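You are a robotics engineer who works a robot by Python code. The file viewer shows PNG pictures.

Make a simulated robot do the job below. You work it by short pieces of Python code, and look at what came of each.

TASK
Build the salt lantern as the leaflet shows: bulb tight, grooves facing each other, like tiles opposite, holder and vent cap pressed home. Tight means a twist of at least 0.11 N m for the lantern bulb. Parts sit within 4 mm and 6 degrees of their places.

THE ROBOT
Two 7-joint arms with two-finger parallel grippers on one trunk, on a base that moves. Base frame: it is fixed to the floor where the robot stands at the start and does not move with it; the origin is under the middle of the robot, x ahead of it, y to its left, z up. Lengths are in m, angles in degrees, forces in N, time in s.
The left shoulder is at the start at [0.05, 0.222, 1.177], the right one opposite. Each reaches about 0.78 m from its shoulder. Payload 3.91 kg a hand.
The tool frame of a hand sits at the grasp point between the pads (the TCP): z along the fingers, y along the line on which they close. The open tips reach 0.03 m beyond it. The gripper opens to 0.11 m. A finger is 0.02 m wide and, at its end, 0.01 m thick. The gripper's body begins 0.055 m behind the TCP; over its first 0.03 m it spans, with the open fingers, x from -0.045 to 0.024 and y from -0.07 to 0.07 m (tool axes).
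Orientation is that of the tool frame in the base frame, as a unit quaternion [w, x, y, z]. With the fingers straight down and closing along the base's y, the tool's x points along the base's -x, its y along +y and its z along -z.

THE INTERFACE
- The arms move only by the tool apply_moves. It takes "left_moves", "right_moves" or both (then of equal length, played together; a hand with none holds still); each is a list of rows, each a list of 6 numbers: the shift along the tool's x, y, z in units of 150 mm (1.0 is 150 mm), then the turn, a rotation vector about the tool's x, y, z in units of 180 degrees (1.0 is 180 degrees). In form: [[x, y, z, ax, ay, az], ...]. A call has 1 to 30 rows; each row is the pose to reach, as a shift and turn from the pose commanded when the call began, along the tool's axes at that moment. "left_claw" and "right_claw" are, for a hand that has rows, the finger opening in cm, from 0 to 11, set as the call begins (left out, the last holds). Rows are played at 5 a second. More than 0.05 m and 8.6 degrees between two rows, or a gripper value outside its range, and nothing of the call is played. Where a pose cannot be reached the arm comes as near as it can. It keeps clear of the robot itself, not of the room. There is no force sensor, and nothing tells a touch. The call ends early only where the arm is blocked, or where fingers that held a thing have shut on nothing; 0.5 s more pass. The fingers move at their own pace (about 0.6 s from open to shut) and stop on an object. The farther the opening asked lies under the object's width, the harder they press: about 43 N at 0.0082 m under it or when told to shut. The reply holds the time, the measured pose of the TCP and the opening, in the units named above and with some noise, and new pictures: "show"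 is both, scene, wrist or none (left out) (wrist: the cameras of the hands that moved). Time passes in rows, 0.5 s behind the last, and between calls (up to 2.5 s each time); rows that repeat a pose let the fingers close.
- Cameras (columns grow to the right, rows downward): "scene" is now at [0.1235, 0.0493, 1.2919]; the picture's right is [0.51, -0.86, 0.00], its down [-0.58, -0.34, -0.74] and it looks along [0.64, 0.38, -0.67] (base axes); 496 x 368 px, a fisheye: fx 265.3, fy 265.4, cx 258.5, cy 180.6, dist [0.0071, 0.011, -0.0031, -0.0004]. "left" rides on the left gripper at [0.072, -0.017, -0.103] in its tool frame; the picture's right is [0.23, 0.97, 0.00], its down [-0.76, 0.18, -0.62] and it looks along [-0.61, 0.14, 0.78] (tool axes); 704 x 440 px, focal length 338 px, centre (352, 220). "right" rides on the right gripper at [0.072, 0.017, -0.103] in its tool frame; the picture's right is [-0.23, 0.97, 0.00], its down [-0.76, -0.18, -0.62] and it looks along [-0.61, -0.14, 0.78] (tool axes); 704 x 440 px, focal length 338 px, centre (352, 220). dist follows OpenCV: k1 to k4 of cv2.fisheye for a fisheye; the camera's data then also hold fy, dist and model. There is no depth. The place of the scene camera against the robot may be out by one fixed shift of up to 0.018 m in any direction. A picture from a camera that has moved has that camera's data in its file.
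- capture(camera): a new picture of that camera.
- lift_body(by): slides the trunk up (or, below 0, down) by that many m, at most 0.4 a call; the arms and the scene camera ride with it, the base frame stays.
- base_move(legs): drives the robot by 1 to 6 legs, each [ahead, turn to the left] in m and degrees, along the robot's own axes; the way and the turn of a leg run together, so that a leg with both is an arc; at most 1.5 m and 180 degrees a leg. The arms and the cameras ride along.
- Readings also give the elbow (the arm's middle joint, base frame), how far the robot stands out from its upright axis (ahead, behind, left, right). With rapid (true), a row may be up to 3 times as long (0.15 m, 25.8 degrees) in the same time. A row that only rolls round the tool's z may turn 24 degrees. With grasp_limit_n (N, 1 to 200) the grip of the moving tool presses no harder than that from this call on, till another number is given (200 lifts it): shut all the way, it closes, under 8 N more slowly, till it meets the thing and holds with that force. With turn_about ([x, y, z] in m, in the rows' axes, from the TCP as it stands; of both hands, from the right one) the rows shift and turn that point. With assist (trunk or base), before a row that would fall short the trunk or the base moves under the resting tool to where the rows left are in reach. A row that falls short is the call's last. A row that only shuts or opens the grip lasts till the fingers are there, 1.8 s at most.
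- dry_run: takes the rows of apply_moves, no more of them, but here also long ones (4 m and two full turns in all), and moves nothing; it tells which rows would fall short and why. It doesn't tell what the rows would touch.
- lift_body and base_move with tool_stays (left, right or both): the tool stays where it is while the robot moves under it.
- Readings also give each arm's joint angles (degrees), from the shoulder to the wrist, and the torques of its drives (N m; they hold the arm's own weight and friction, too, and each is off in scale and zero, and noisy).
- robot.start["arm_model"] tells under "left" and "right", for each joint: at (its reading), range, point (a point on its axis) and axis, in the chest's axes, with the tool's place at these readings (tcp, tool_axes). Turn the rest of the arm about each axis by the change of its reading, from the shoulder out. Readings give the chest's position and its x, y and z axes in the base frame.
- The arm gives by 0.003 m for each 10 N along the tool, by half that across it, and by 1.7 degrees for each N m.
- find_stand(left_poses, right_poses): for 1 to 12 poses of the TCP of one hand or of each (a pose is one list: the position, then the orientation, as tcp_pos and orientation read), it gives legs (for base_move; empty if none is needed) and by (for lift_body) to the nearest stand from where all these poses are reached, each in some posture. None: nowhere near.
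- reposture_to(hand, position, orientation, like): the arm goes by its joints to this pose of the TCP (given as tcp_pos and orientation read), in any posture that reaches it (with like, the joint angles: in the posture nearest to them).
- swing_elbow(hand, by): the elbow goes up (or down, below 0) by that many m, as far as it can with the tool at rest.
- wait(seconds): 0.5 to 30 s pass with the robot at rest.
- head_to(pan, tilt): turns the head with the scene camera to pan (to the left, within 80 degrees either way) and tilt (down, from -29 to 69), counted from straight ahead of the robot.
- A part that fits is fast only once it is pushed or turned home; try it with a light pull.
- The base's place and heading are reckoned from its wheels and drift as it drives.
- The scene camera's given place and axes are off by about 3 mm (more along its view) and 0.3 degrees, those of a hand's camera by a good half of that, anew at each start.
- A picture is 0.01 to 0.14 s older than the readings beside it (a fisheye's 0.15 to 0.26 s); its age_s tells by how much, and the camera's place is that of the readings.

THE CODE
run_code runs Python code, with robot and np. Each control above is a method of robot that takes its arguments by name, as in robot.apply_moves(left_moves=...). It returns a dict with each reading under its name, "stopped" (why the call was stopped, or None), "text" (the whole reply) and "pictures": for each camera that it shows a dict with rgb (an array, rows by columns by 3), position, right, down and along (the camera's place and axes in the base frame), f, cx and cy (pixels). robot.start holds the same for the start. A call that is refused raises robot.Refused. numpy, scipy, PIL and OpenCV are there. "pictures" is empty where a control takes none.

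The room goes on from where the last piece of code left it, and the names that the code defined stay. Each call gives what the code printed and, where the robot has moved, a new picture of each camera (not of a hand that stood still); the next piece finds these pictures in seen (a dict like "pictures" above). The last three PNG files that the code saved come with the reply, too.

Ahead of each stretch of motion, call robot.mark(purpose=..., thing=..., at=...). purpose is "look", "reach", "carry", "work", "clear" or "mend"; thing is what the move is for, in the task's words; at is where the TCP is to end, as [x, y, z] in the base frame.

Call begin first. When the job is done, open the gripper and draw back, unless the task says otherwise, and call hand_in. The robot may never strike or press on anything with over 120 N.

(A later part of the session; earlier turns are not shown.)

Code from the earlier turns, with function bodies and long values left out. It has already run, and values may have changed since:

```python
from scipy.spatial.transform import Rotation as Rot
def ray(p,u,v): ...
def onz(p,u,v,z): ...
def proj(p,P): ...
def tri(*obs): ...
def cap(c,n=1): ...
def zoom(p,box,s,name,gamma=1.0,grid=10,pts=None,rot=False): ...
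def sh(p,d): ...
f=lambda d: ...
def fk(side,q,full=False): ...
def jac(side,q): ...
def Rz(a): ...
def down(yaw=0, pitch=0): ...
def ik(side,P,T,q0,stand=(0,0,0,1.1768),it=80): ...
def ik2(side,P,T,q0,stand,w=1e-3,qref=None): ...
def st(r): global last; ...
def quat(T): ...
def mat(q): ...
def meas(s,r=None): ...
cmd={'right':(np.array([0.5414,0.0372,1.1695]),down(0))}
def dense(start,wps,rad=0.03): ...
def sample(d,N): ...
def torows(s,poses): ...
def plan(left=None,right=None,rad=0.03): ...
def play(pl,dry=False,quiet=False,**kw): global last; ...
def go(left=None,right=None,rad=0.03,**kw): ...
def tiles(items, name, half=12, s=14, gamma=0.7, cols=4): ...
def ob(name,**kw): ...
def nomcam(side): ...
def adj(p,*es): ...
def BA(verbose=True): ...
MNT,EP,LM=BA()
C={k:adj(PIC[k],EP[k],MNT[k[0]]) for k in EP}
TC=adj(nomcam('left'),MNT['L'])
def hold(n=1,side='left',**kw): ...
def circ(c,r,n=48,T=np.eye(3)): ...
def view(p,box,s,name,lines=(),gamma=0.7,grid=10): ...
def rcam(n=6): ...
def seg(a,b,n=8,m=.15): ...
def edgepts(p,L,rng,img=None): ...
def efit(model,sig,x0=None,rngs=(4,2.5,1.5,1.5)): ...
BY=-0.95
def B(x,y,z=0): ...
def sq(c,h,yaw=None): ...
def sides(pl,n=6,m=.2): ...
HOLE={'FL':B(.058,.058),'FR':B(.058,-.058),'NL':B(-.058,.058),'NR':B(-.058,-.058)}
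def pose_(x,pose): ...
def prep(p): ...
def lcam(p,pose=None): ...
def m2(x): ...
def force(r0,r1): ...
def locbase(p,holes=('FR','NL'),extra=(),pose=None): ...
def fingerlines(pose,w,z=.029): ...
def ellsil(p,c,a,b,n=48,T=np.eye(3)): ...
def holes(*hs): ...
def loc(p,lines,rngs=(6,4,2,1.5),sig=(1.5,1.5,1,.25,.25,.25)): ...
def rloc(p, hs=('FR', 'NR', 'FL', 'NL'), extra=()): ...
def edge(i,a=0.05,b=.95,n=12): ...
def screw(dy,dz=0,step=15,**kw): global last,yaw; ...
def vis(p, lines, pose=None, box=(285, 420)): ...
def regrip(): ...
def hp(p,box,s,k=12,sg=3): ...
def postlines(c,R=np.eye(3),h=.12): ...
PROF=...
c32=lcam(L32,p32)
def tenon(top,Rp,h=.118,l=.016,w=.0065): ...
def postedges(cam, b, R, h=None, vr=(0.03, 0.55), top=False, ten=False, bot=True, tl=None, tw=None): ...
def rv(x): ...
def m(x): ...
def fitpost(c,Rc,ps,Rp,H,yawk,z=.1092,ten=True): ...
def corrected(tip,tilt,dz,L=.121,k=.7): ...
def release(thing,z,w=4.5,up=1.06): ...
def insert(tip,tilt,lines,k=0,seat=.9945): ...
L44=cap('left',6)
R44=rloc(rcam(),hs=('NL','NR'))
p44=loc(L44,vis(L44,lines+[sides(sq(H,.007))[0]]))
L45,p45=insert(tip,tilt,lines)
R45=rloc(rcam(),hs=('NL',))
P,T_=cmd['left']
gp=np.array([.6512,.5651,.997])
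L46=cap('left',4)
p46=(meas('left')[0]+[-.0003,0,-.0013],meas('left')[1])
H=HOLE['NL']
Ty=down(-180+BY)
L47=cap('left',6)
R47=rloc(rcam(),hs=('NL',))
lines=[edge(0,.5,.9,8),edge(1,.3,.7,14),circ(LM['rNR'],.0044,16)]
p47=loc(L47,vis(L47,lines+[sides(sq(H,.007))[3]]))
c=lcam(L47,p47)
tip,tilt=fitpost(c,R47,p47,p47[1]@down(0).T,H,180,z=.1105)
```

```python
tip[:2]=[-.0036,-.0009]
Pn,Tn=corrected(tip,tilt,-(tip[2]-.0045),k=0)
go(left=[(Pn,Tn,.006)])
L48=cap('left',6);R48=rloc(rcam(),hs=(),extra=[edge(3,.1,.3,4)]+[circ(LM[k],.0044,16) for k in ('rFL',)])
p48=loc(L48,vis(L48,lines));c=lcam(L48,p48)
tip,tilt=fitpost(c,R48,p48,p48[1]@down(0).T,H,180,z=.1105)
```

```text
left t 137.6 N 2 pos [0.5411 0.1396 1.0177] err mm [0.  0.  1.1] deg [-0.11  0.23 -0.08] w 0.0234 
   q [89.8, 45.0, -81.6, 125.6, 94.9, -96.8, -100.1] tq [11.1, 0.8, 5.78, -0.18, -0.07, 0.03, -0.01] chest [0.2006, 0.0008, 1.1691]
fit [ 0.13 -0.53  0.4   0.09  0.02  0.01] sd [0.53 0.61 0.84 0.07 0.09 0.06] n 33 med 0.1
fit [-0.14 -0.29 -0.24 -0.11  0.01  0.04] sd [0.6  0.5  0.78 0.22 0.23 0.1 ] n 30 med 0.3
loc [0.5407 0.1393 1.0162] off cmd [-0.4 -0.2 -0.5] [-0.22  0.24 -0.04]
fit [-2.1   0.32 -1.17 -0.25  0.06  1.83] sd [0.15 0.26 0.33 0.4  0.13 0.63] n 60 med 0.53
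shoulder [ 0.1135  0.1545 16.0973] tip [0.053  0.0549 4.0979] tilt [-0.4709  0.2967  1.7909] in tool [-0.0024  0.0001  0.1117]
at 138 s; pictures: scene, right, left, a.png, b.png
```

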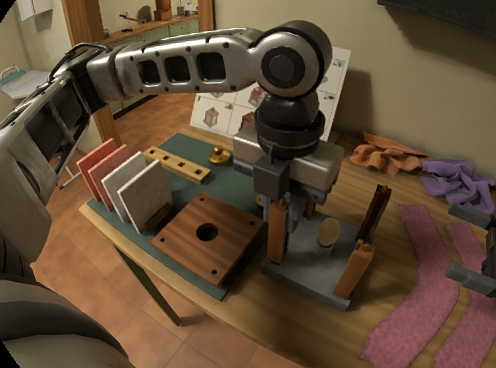

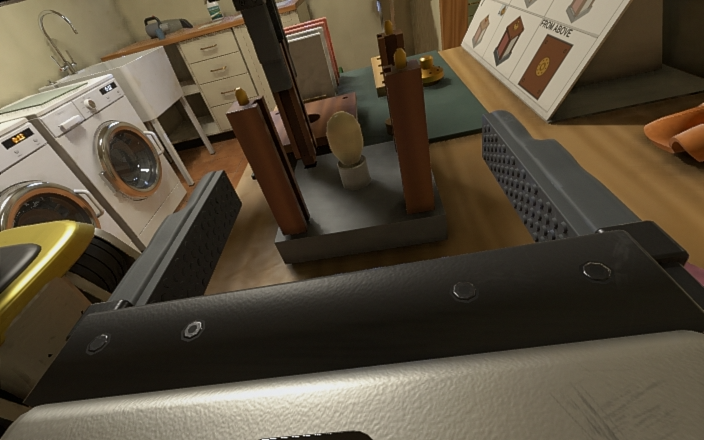

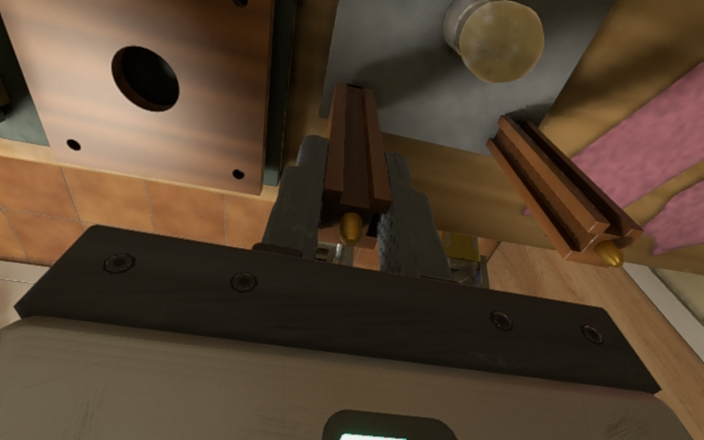

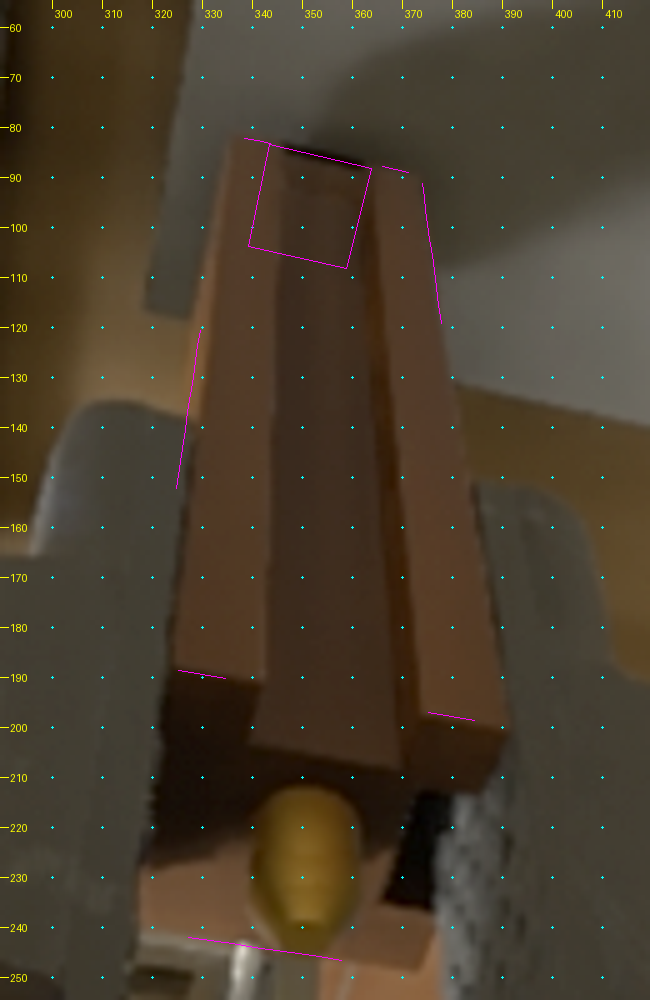

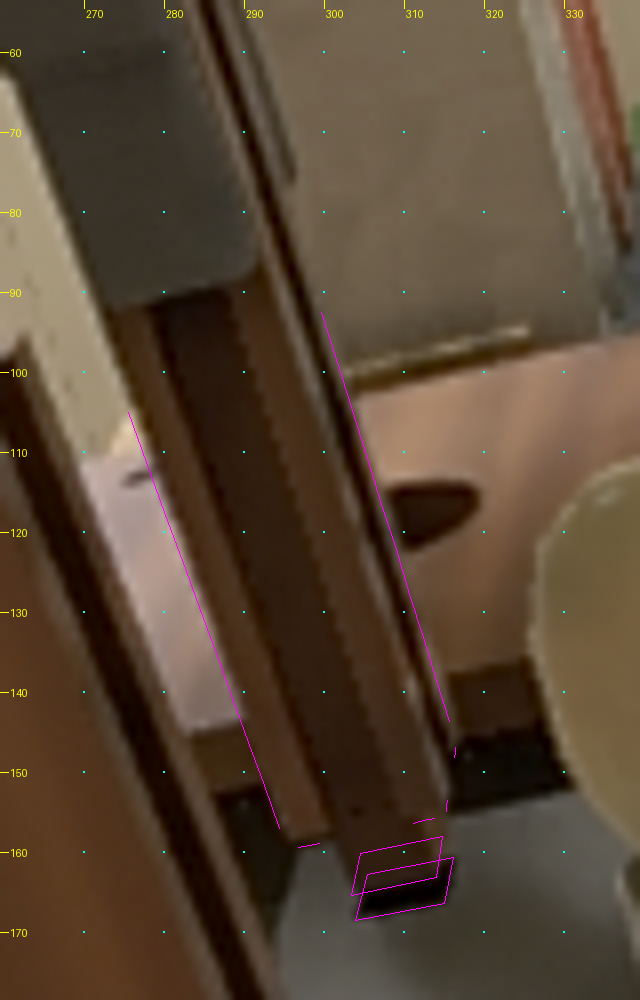

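```python
tip[:2]=[.0001,.0003]
L49,p49=insert(tip,tilt,lines);c=lcam(L49,p49);R49=rloc(rcam(),hs=(),extra=[edge(3,.1,.3,4)]+[circ(LM[k],.0044,16) for k in ('rFL',)])
tip,tilt=fitpost(c,R49,p49,p49[1]@down(0).T,H,180,z=.1105)
# tile measures
print(tri((C['L1'],411.5,106.8),(C['R3'],319.5,33.5),(c32,168,99)))
print('near',onz(C['R3'],261.5,48.7,.985))
for z in (.983,.985):
  print([onz(C['L1'],u,v,z) for u,v in [(411.5,106.8),(425.3,109.7),(479.3,123),(492.3,125.6),(543,137.7),(555,139.5),(603.3,151.3),(614.7,153.8)]])
```

```text
left t 138.8 N 4 pos [0.5417 0.1394 1.0082] err mm [0.7 0.1 0.7] deg [-0.23  0.23  0.03] w 0.0234 
   q [88.6, 45.0, -82.3, 125.6, 93.5, -95.9, -100.3] tq [11.2, 1.1, 5.91, -0.55, -0.31, -0.03, -0.01] chest [0.2005, 0.0006, 1.1691]
F [0.1 1.3 1.3]
fit [-0.51 -0.56  0.28 -0.06  0.08 -0.1 ] sd [0.6  0.44 0.77 0.21 0.25 0.09] n 30 med 0.29
loc [0.5409 0.1388 1.0072] off cmd [-0.1 -0.4 -0.3] [-0.28  0.32 -0.06]
left t 139.6 N 4 pos [0.54   0.1382 1.0002] err mm [-1.  -1.1  5.7] deg [ 0.12  0.11 -0.08] w 0.0234 
   q [87.7, 45.0, -82.9, 125.8, 92.0, -95.4, -100.2] tq [7.25, 0.74, 2.43, -0.62, -0.68, 0.51, 0.01] chest [0.2007, -0.0009, 1.169]
F [  1.7  -0.7 -13.4]
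fit [ 0.25  0.02 -0.03 -0.05  0.02 -0.04] sd [0.54 0.39 0.73 0.21 0.23 0.09] n 31 med 0.32
loc [0.5399 0.1382 0.9989] off cmd [-1.  -1.   4.4] [ 0.07  0.13 -0.12]
fit [ 0.04  0.15  0.45  0.05 -0.   -0.  ] sd [0.52 0.61 0.79 0.07 0.09 0.07] n 34 med 0.21
fit [-1.23  0.53  0.41 -0.63  0.14  1.51] sd [0.15 0.2  0.24 0.39 0.1  0.48] n 68 med 0.46
shoulder [ 0.4925 -0.1589  0.3826] tip [  0.436   -0.277  -11.6167] tilt [-0.5609  0.2765  1.3883] in tool [-0.0015 -0.0001  0.1101]
(array([0.5587, 0.3955, 0.9834]), [0.2, 0.4, 0.5])
near [0.4596 0.3871 0.985 ]
[array([0.5587, 0.3955, 0.983 ]), array([0.5584, 0.4064, 0.983 ]), array([0.5587, 0.451 , 0.983 ]), array([0.5584, 0.4618, 0.983 ]), array([0.5584, 0.5061, 0.983 ]), array([0.5576, 0.5163, 0.983 ]), array([0.5579, 0.561 , 0.983 ]), array([0.5577, 0.5716, 0.983 ])]
[array([0.558, 0.395, 0.985]), array([0.5578, 0.4058, 0.985 ]), array([0.5581, 0.4501, 0.985 ]), array([0.5578, 0.4608, 0.985 ]), array([0.5578, 0.5047, 0.985 ]), array([0.557 , 0.5148, 0.985 ]), array([0.5573, 0.5592, 0.985 ]), array([0.5571, 0.5697, 0.985 ])]
at 140 s; pictures: scene, right, left, a.png, b.png
```

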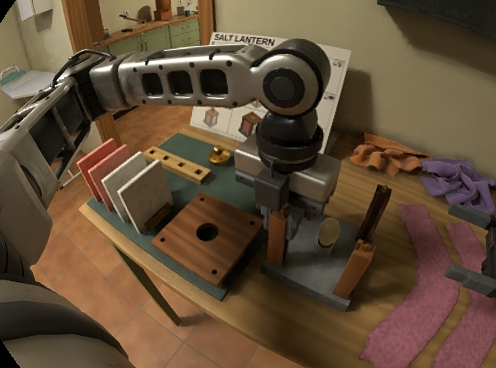

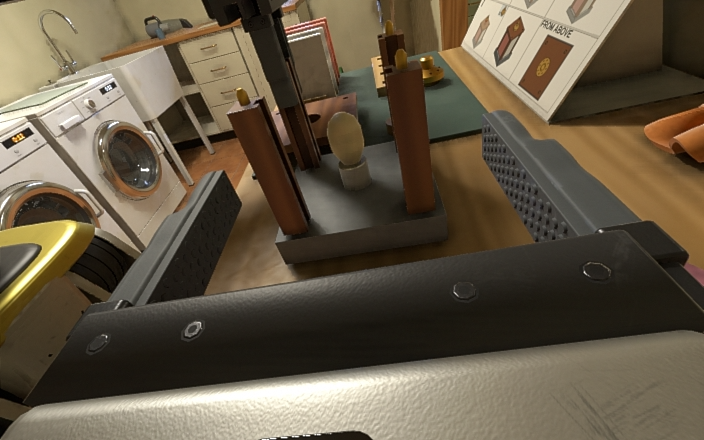

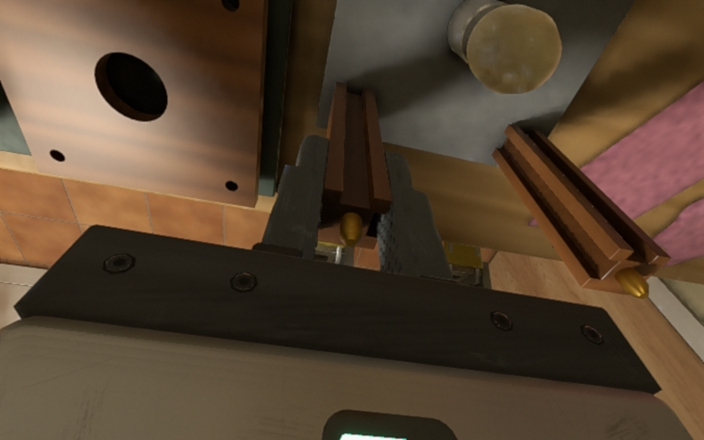

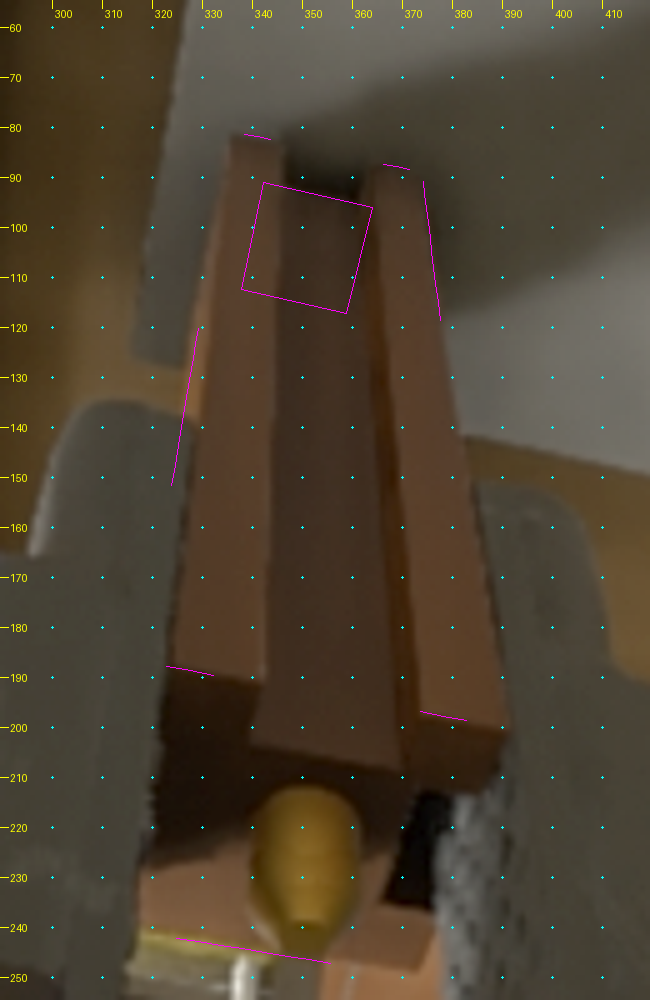

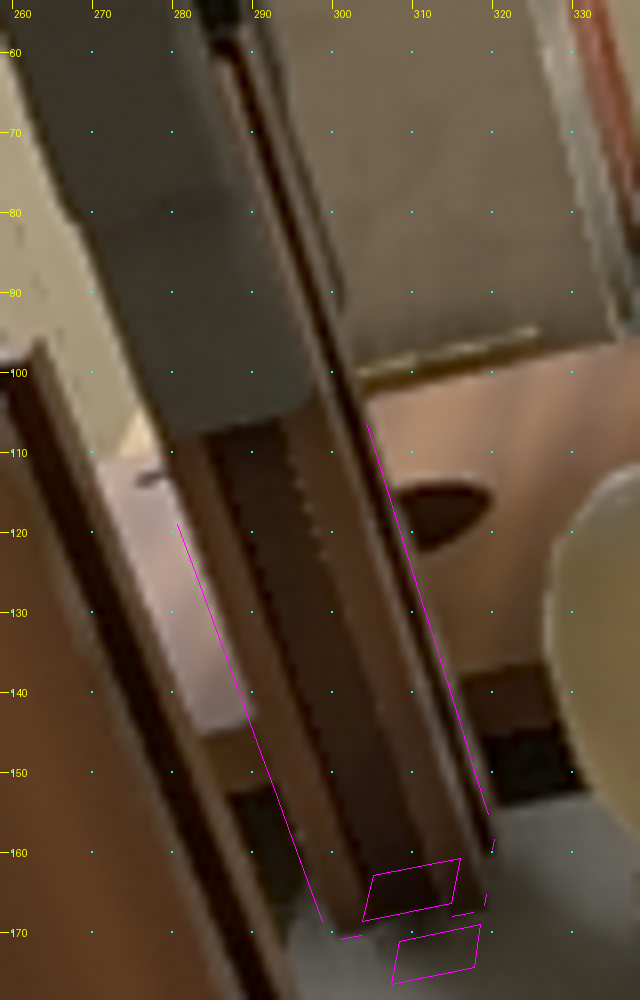

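```python
release('fourth post',.9993,w=4.0)
P,T_=cmd['left'];gp=np.array([.5087,.4004,.980]);Tg=down(-180)
robot.mark(purpose='reach',thing='first white tile',at=gp.tolist())
w=[([P[0],P[1],1.075],T_,.03),([gp[0],gp[1],1.06],Tg),(gp,Tg,.02)]
go(left=w,rad=.018,dry=True)
go(left=w,rad=.018)
L50=cap('left',6);R50=rloc(rcam(),hs=(),extra=[edge(3,.1,.3,4)]+[circ(LM[k],.0044,16) for k in ('rFL',)])
def mp(): return (meas('left')[0]+[-.0004,-.0006,-.0013],meas('left')[1])
TWD,THK,THT=.100,.010,.118
def tilelines(b,R):
    bot=np.array([b+R@[i*TWD/2,j*THK/2,0] for i,j in [(1,1),(-1,1),(-1,-1),(1,-1),(1,1)]]);top=bot+R[:,2]*THT
    return [bot,top]+[np.array([bot[i],top[i]]) for i in range(4)]
view(lcam(L50,mp()),(0,0,460,270),3,'a.png',sum([tilelines(np.array([.5085,y,.8655]),np.eye(3)) for y in (.4008,.456)],[]))
PY={'FR':0,'FL':90,'NL':180,'NR':-90}
view(R50,(215,10,435,125),7,'b.png',[postlines(HOLE[k]+[0,0,.12],Rz(BY+PY[k]))[0] for k in PY])
```

```text
13 every row is in reach
left t 143.7 N 13 pos [0.5084 0.4002 0.9813] err mm [-0.3 -0.2  1.3] deg [ 0.23  0.23 -0.  ] w 0.0406 
   q [78.7, 94.9, -79.1, 123.3, 90.6, -89.4, -151.5] tq [5.1, 2.55, 5.4, 0.3, -0.12, 0.09, 0.08] chest [0.2016, -0.001, 1.1698]
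fit [-0.06  0.52  0.1   0.01  0.02 -0.06] sd [0.56 0.67 0.74 0.07 0.09 0.08] n 33 med 0.2
at 144 s; pictures: scene, right, left, a.png, b.png
```

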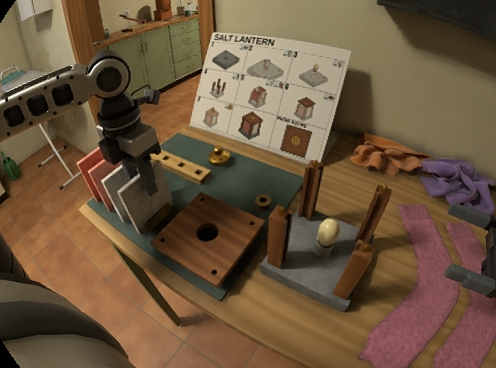

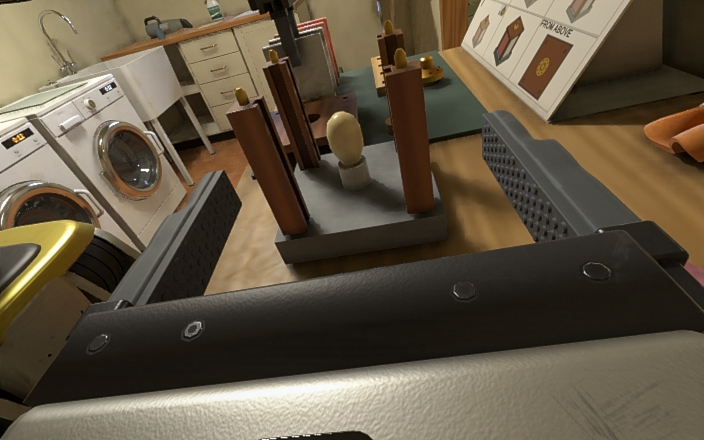

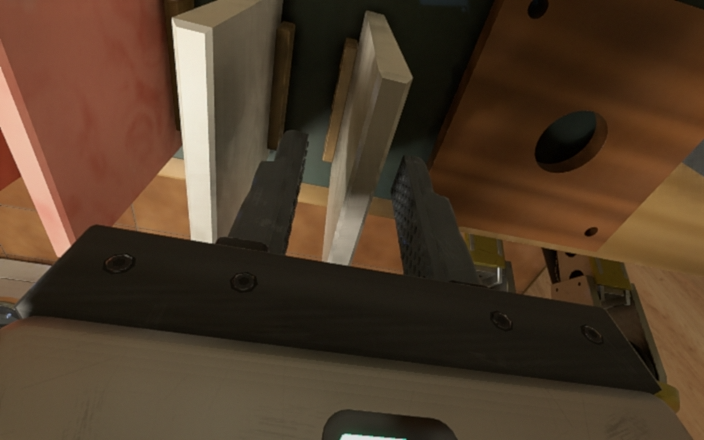

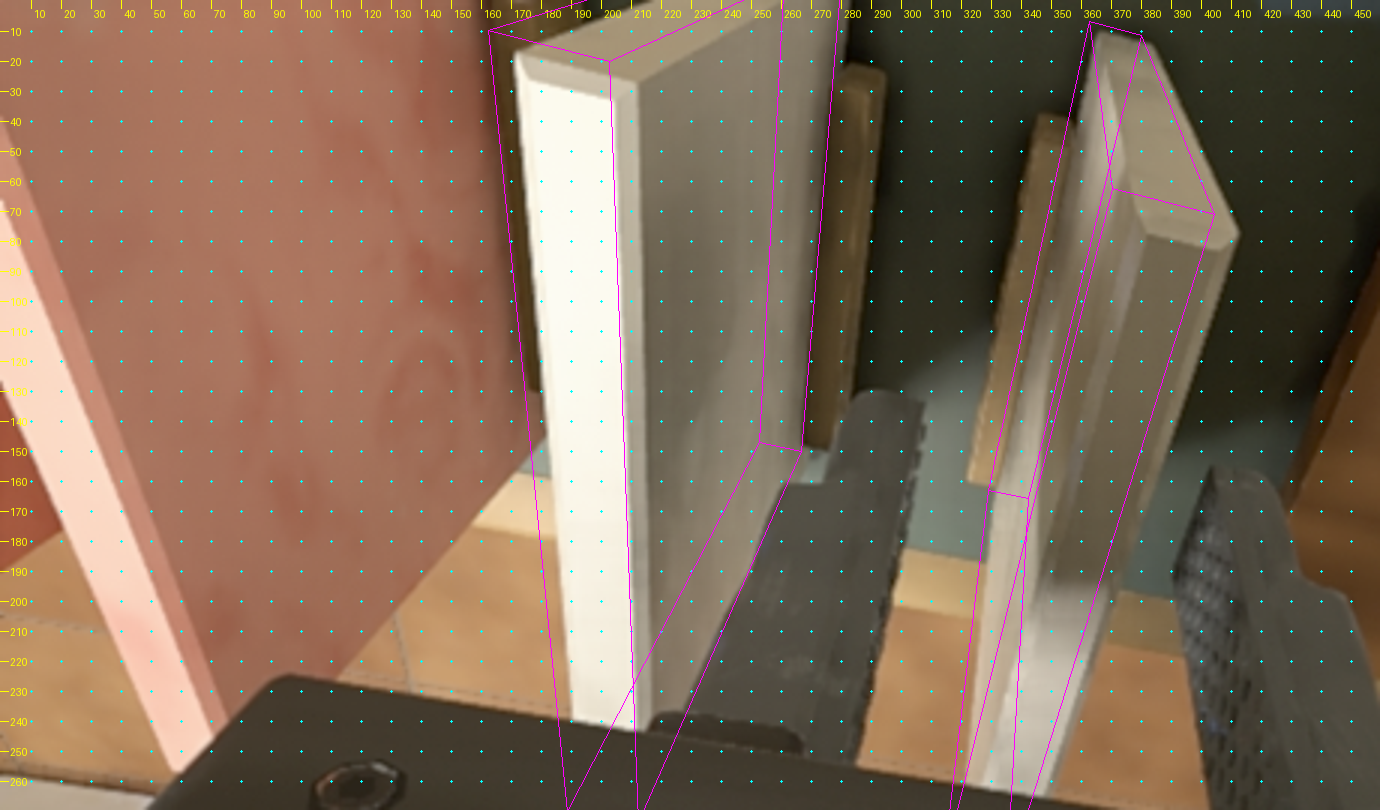

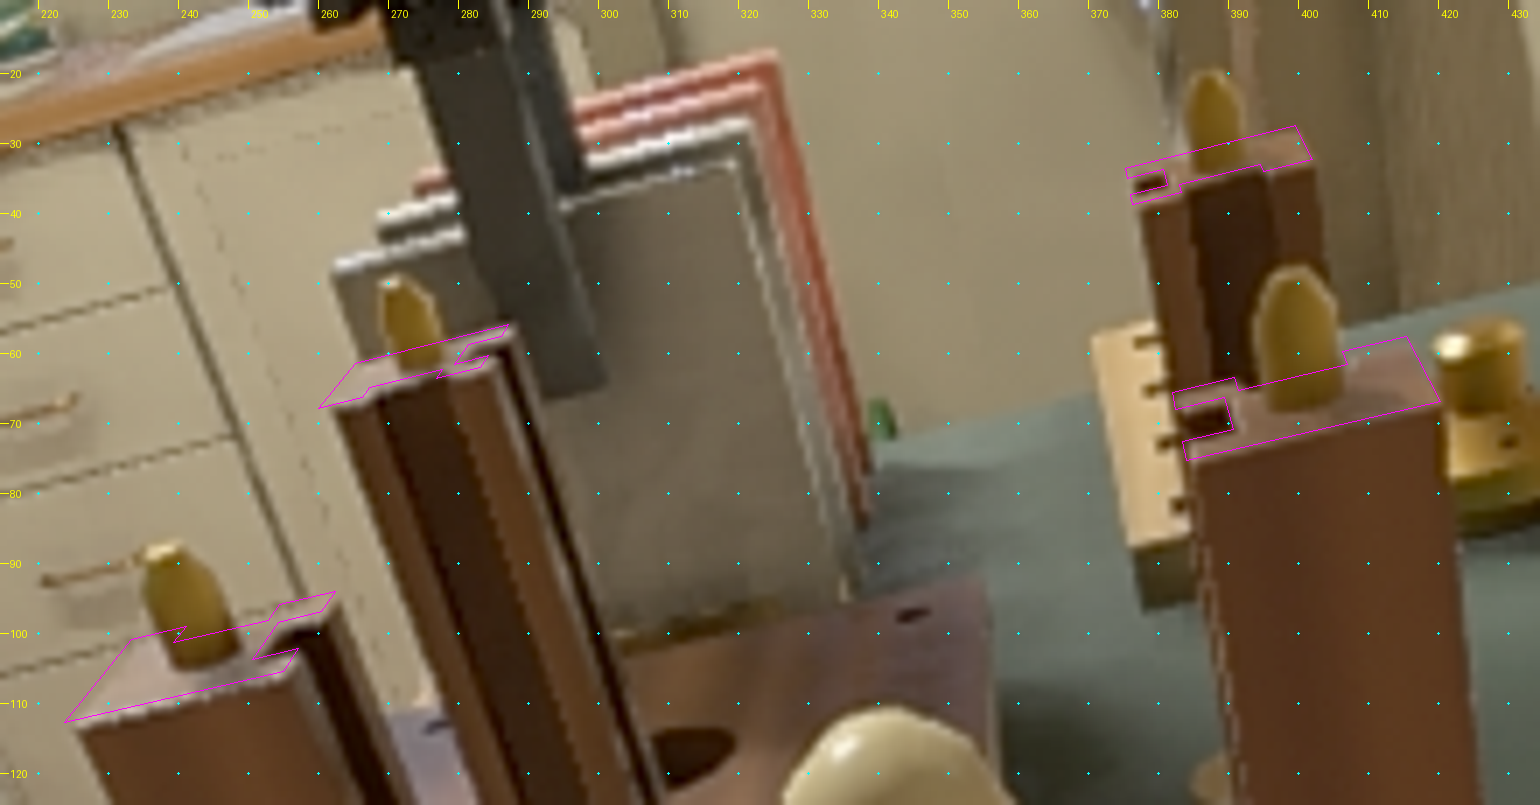

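```python
gp=gp+[-.0008,-.0017,0]
play({'left':[(gp,Tg)]*3},left_claw=0,grasp_limit_n=32)
if last['left_grip_width']>.0105: hold(1,left_claw=0)
assert .007<last['left_grip_width']<.0105
W=B(0,-.058);Ty=down(-180+BY)
robot.mark(purpose='carry',thing='first white tile',at=[W[0],W[1],1.003])
w=[(gp+[0,0,.012],Tg,.008),(gp+[0,0,.06],Tg,.025),([.56,.22,1.158],Tg,.04),([W[0],W[1],1.158],Ty,.035),([W[0],W[1],1.143],Ty,.01)]
go(left=w,rad=.03,dry=True)
```

```text
left t 144.7 N 3 pos [0.5085 0.3978 0.981 ] err mm [ 0.6 -0.9  1. ] deg [ 0.23  0.11 -0.  ] w 0.0125 
   q [78.7, 94.7, -79.1, 123.7, 90.6, -89.4, -151.0] tq [5.17, 2.61, 5.58, 0.02, -0.04, 0.09, -0.03] chest [0.2016, -0.001, 1.1698]
left t 145.2 N 1 pos [0.5085 0.3981 0.981 ] err mm [ 0.6 -0.6  1. ] deg [ 0.23  0.11 -0.  ] w 0.0096 
   q [78.7, 94.7, -79.1, 123.7, 90.4, -89.5, -150.9] tq [5.12, 1.74, 5.76, -0.06, -0.07, -0.03, 0.06] chest [0.2016, -0.001, 1.1698]
17 every row is in reach
at 145 s; pictures: scene, right, left
```

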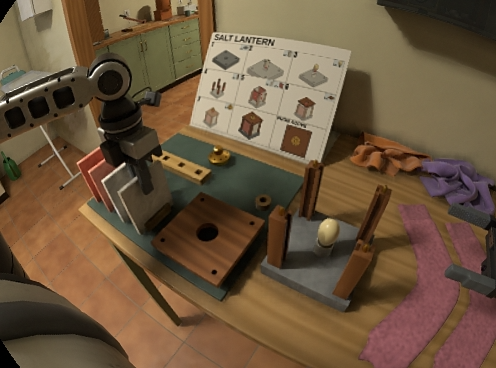

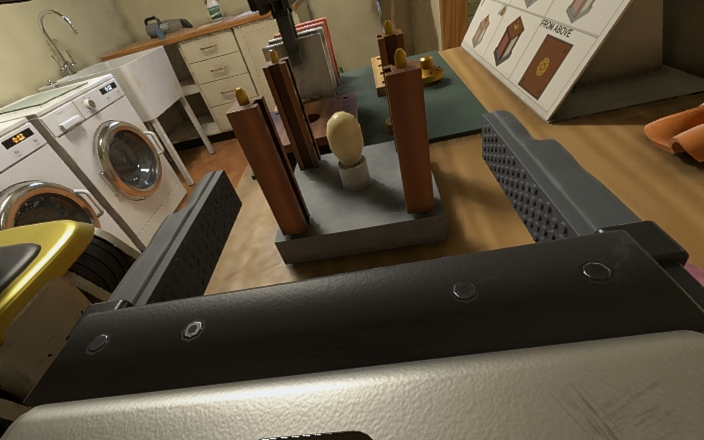

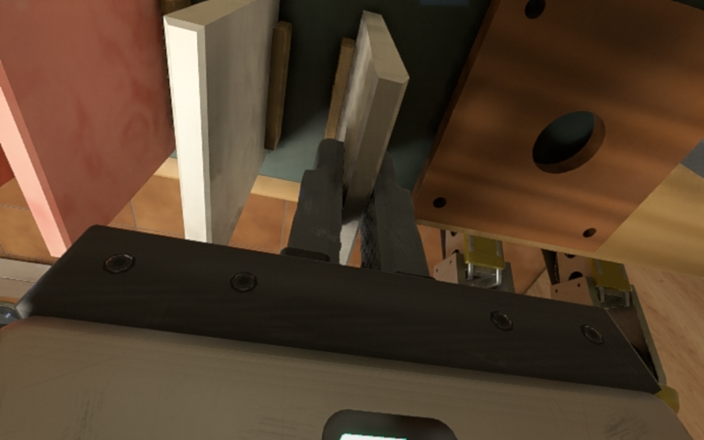

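```python
def tile_edges_L(b,R):
    # edges that the left camera sees; R = tile axes, x toward the camera end, z up
    def pt(i,j,k): return b+R@[i*TWD/2,j*THK/2,k*THT]
    s=-1 # camera side of the thickness axis is set by R
    return [seg(pt(1,-1,0),pt(1,-1,1),10,.08),seg(pt(1,-1,.992),pt(.3,-1,.992),8,.1),seg(pt(1,-1,.008),pt(1,1,.008),5,.25),seg(pt(1,-1,.99),pt(1,1,.99),5,.25),seg(pt(.95,1,.008),pt(0,1,.008),10,.05)]
def inhand(p,x0=None):
    prep(p);c=dict(TC);c.update({k:p[k] for k in ('rgb','_g','_gid')});F=np.diag([1.,-1,-1])
    def bR(x): return np.array([-.001,0,.1142])+x[:3]*1e-3,rv(x[3:6])@F
    x=efit(lambda x:[(c,l) for l in tile_edges_L(*bR(x))],[2,1,.7,.5,.7,.4],x0=x0,rngs=(6,4,2,1.5));return bR(x),c,x
L51=cap('left',4);(tb,tR),c,x1=inhand(L51)
go(left=[(gp+[0,0,.012],Tg,.008),(gp+[0,0,.03],Tg,.02)])
L52=cap('left',4);(tb,tR),c,x2=inhand(L52,x1)
view(c,(320,0,440,200),6,'a.png',tile_edges_L(tb,tR))
assert np.abs(x2-x1).max()<2.5
go(left=w[1:],rad=.03);r_c=last
L53=cap('left',6);(tb,tR),c,x3=inhand(L53,x2)
RX=[edge(3,.1,.3,4),circ(LM['rFL'],.0044,16)]
R53=rloc(rcam(),hs=(),extra=RX)
P,T_=mp();view(R53,(215,10,435,125),7,'b.png',tilelines(P+T_@tb,T_@tR))
```

```text
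fit [ 0.87  0.34  0.04  0.24  0.42 -0.01] sd [0.13 0.25 0.7  0.11 0.07 0.24] n 31 med 0.14
left t 146.4 N 4 pos [0.508  0.3981 1.0114] err mm [ 0.1 -0.6  1.4] deg [ 0.11  0.11 -0.  ] w 0.0096 
   q [81.2, 94.4, -74.9, 123.6, 94.0, -95.2, -150.6] tq [6.16, 1.33, 6.48, -0.68, -0.06, -0.02, 0.01] chest [0.2018, -0.0009, 1.1698]
fit [ 0.98 -1.   -0.31  0.66  0.43  0.67] sd [0.15 0.16 0.79 0.09 0.08 0.27] n 38 med 0.3
left t 149.8 N 15 pos [0.5965 0.0207 1.1425] err mm [ 2.8 -1.  -0.5] deg [0.   0.23 0.03] w 0.0096 
   q [114.2, 17.8, -88.6, 93.1, 113.8, -97.3, -103.8] tq [14.32, 1.89, 6.59, -2.47, -0.01, -0.06, -0.02] chest [0.2025, 0.0006, 1.1683]
fit [ 1.07 -0.48 -0.26  0.49  0.46  0.27] sd [0.14 0.15 0.76 0.08 0.08 0.23] n 38 med 0.19
fit [ 0.24 -1.06  0.53  0.13  0.01  0.06] sd [0.56 0.72 0.97 0.08 0.09 0.07] n 33 med 0.17
at 150 s; pictures: scene, left, a.png, b.png
```

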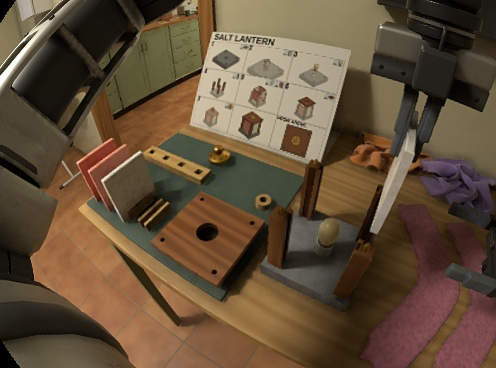

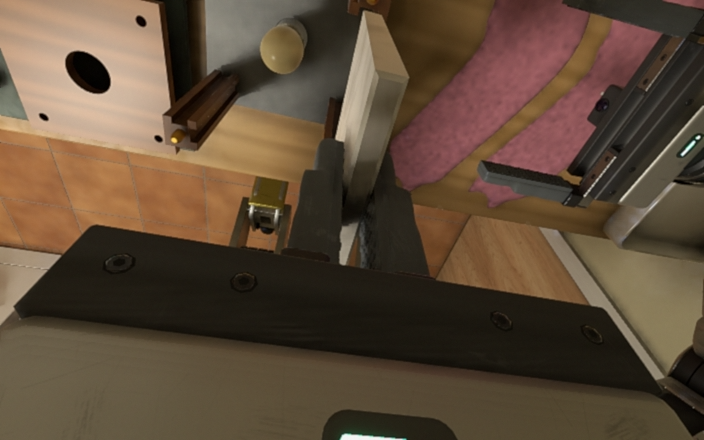

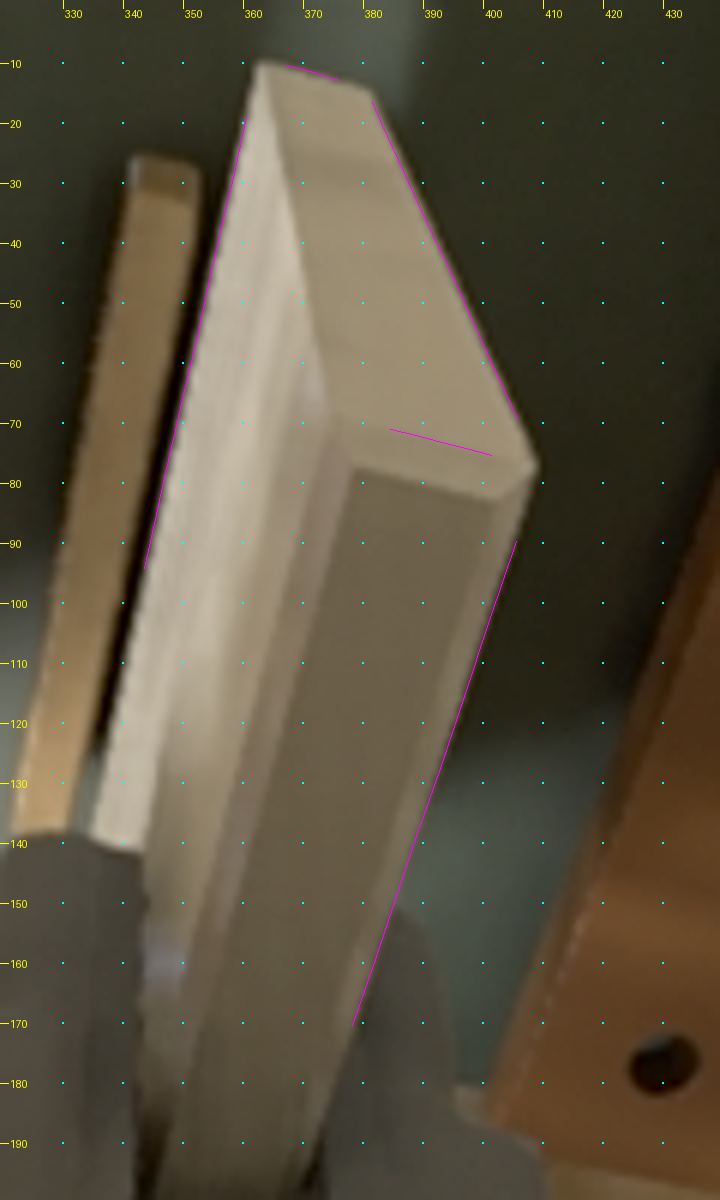

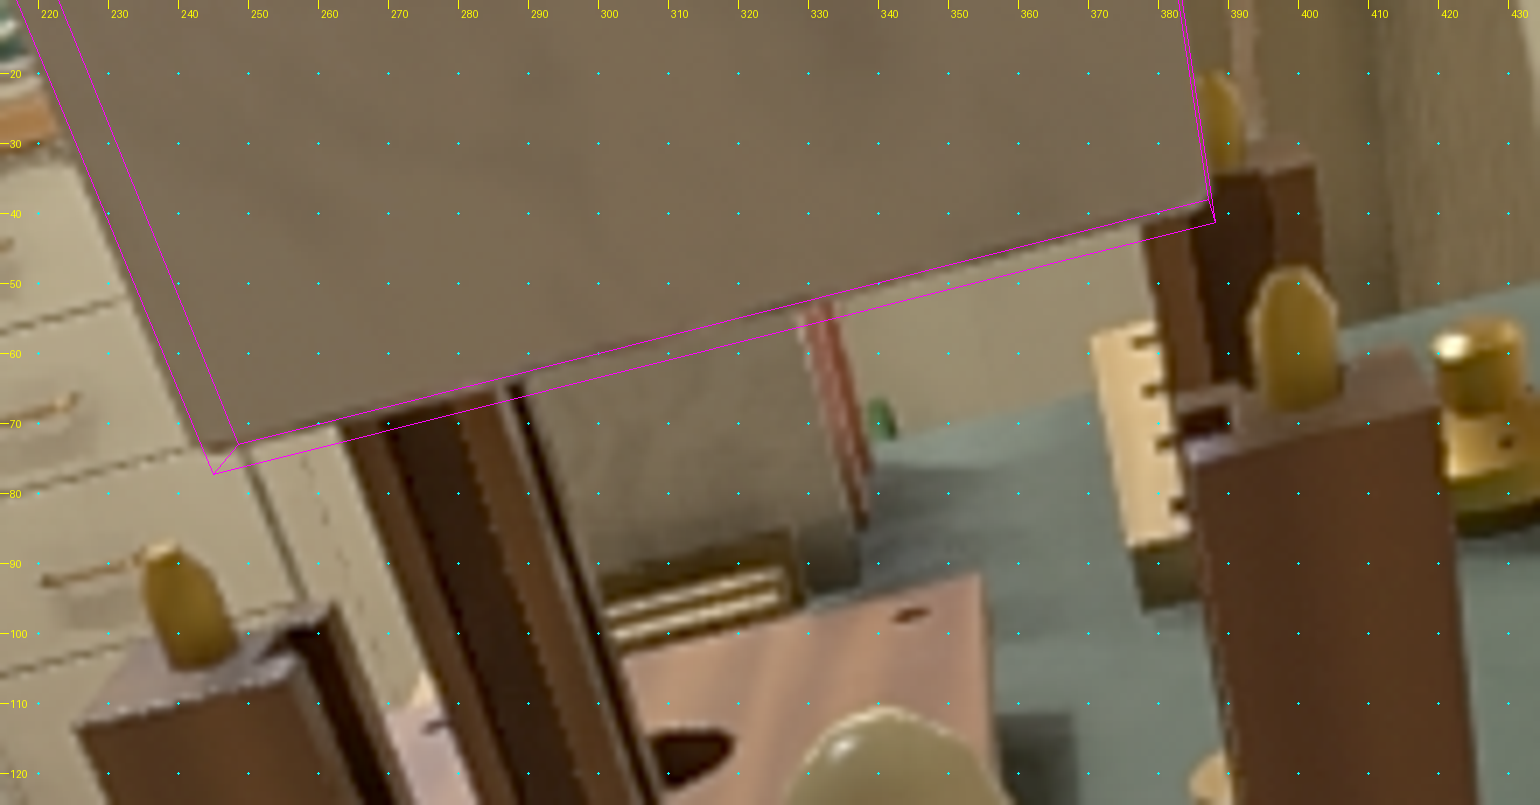

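```python
PROF=PROF*np.where(np.abs(PROF)>.011,11.85/12,1)
def ptop(k,idx): return [sides(postlines(HOLE[k]+[0,0,.12],Rz(BY+PY[k]))[0],5,.2)[i] for i in idx]
RHs=[circ(LM[k],.0044,16) for k in ('rNR','rNL','rFR','rFL')]
def fittile(L,Rc,lines,W,wyaw,redges,x0=None):
    ps0=mp();F=np.diag([1.,-1,-1])
    def un(x):
        ps=pose_(x[:6],ps0);b=ps[0]+ps[1]@(np.array([-.001,0,.1135])+x[6:9]*1e-3);return ps,b,ps[1]@rv(x[9:12])@F
    def m(x):
        ps,b,R=un(x);c=lcam(L,ps);Rw=R@Rz(-round((np.degrees(np.arctan2(R[1,0],R[0,0]))-wyaw)/90)*90)
        pt=lambda i,j,h:b+Rw@[i*TWD/2,j*THK/2,h]
        return [(c,l) for l in lines+tile_edges_L(b,R)]+[(Rc,seg(pt(*a),pt(*e),8,.08)) for a,e in redges]
    xi=np.zeros(12)
    if x0 is not None: xi[6:]=x0
    x=efit(m,[1.2,1.2,1,.2,.2,.2,2,1,1,.5,.7,.4],x0=xi,rngs=(4,3,2,1.5));ps,b,R=un(x)
    Rw=R@Rz(-round((np.degrees(np.arctan2(R[1,0],R[0,0]))-wyaw)/90)*90)
    tilt=np.degrees(Rot.from_matrix(Rw@Rz(-BY-wyaw)).as_rotvec());tip=b-W-[0,0,.12]
    print('off cmd',((ps[0]-cmd['left'][0])*1000).round(1),'edge centre mm',(tip*1000).round(2),'tilt',tilt.round(2))
    ls=m(x);view(ls[0][0],(100,0,520,160),4,'a.png',[l for cc,l in ls if cc is not Rc],grid=20)
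    view(Rc,(215,10,435,125),7,'b.png',[l for cc,l in ls if cc is Rc]+[tilelines(b-[0,0,max(tip[2],0)],R)[0]]+[postlines(HOLE[k]+[0,0,.12],Rz(BY+PY[k]))[0] for k in PY])
    return tip,tilt
def rposts(ks=('FR','NR')):
    out=[]
    for k in ks: out+=postedges(C['R3'],HOLE[k],Rz(BY+PY[k]),vr=(.1,.9),bot=False)
    return out
R53=rloc(R53,hs=(),extra=RX+rposts())
lines=RHs[:3]+ptop('NL',(0,11))+ptop('FR',(6,10))+[edge(1,.35,.7),edge(0,.25,.6)]
RE=[((-1,-1,.0005),(1,-1,.0005)),((-1,-1,.002),(-1,-1,.035)),((1,-1,.002),(1,-1,.022))]
tip,tilt=fittile(L53,R53,lines,W,0,RE,x3)
```

```text
fit [ 0.34 -0.21 -0.52  0.18  0.07  0.03] sd [0.36 0.3  0.54 0.07 0.09 0.06] n 72 med 0.25
fit [ 0.01 -0.31 -0.02 -0.03 -0.09 -0.01  1.05 -0.29 -0.03  0.44  0.4  -0.05] sd [0.18 0.32 0.47 0.07 0.07 0.05 0.11 0.15 0.46 0.07 0.06 0.2 ] n 143 med 0.37
off cmd [ 2.4 -1.9 -1.8] edge centre mm [ 2.15 -1.68 19.3 ] tilt [ 0.41 -0.27  0.06]
at 150 s; pictures: a.png, b.png
```

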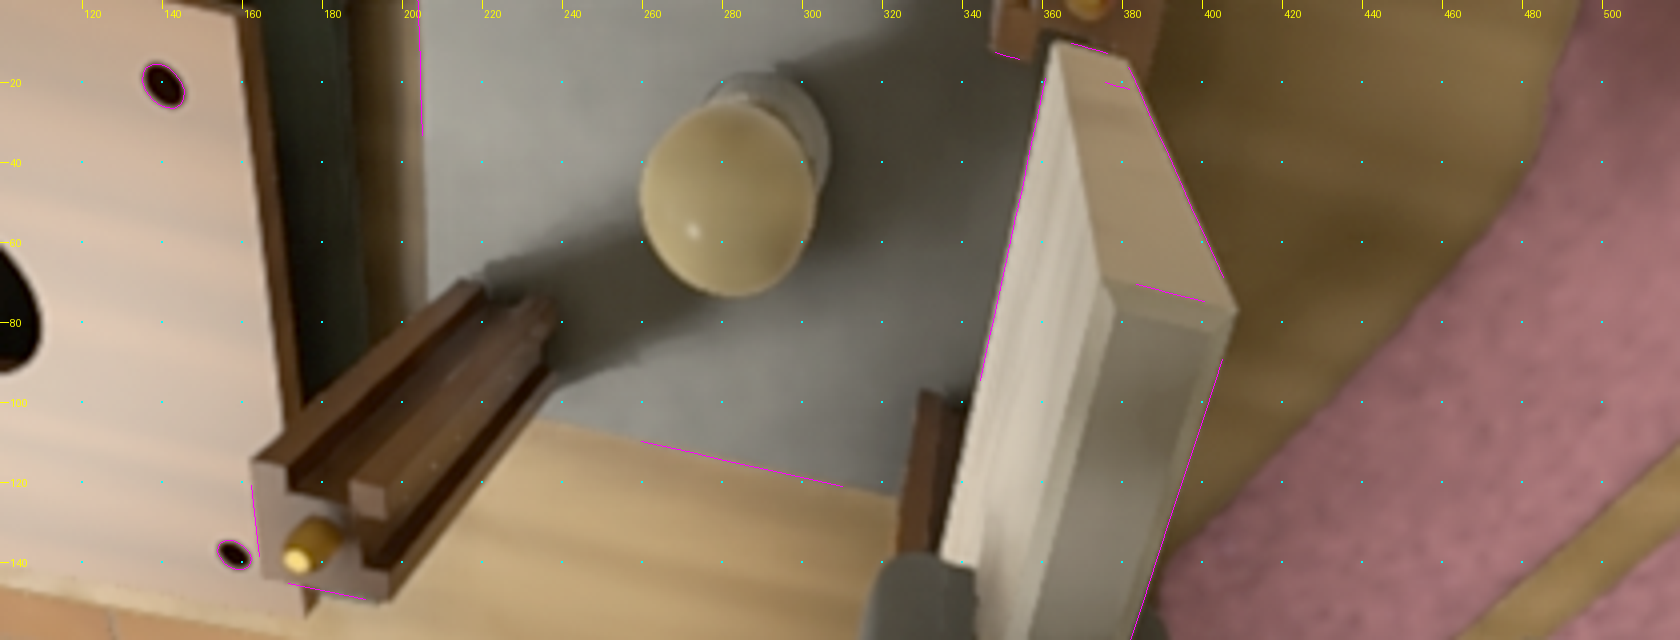

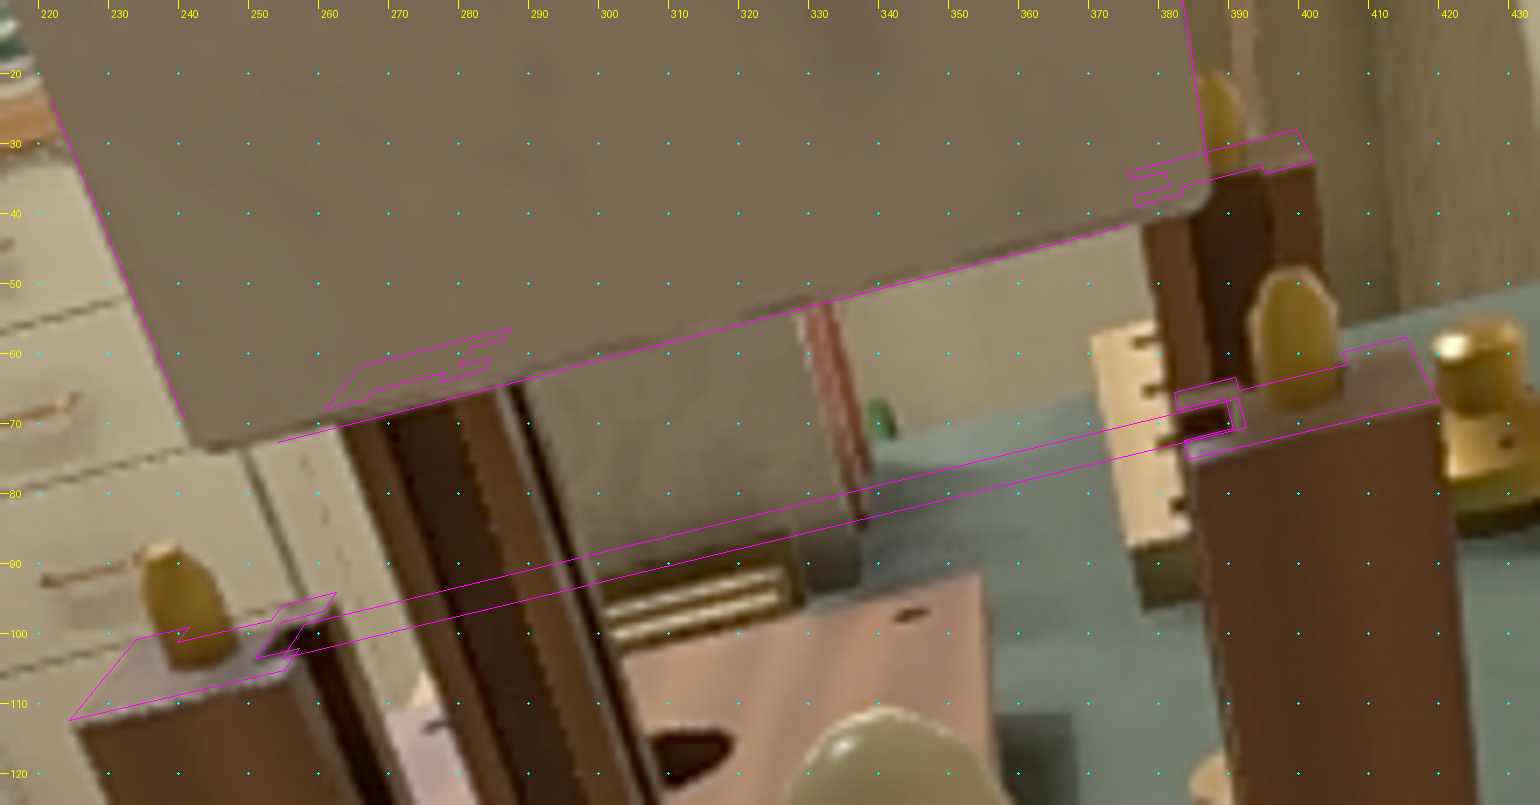

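```python
t=tip*[.7,.7,1]
Pn,Tn=corrected(t,tilt*[1,1,0],-(tip[2]-.004),L=.1135,k=.6)
go(left=[(Pn,Tn,.006)]);r_c=last
L54=cap('left',6);R54=rloc(rcam(),hs=(),extra=RX+rposts())
tip,tilt=fittile(L54,R54,lines,W,0,RE,x3)
```

```text
left t 150.8 N 4 pos [0.5949 0.0226 1.1269] err mm [ 2.4 -0.8 -0.8] deg [0.25 0.07 0.03] w 0.0096 
   q [112.7, 18.6, -89.2, 95.3, 112.4, -95.9, -102.9] tq [13.93, 1.68, 6.54, -2.15, -0.09, 0.04, 0.05] chest [0.2025, 0.0007, 1.1683]
fit [ 0.11 -0.15 -0.64  0.19  0.05  0.02] sd [0.34 0.3  0.54 0.07 0.08 0.06] n 73 med 0.29
fit [-0.3  -0.66  1.12 -0.03 -0.06 -0.05  1.05 -0.31 -0.2   0.42  0.37  0.02] sd [0.17 0.32 0.46 0.07 0.07 0.05 0.11 0.14 0.45 0.07 0.06 0.2 ] n 145 med 0.34
off cmd [ 1.6 -2.  -1. ] edge centre mm [ 0.18 -0.11  5.03] tilt [ 0.38 -0.21 -0.04]
at 151 s; pictures: scene, left, a.png, b.png
```

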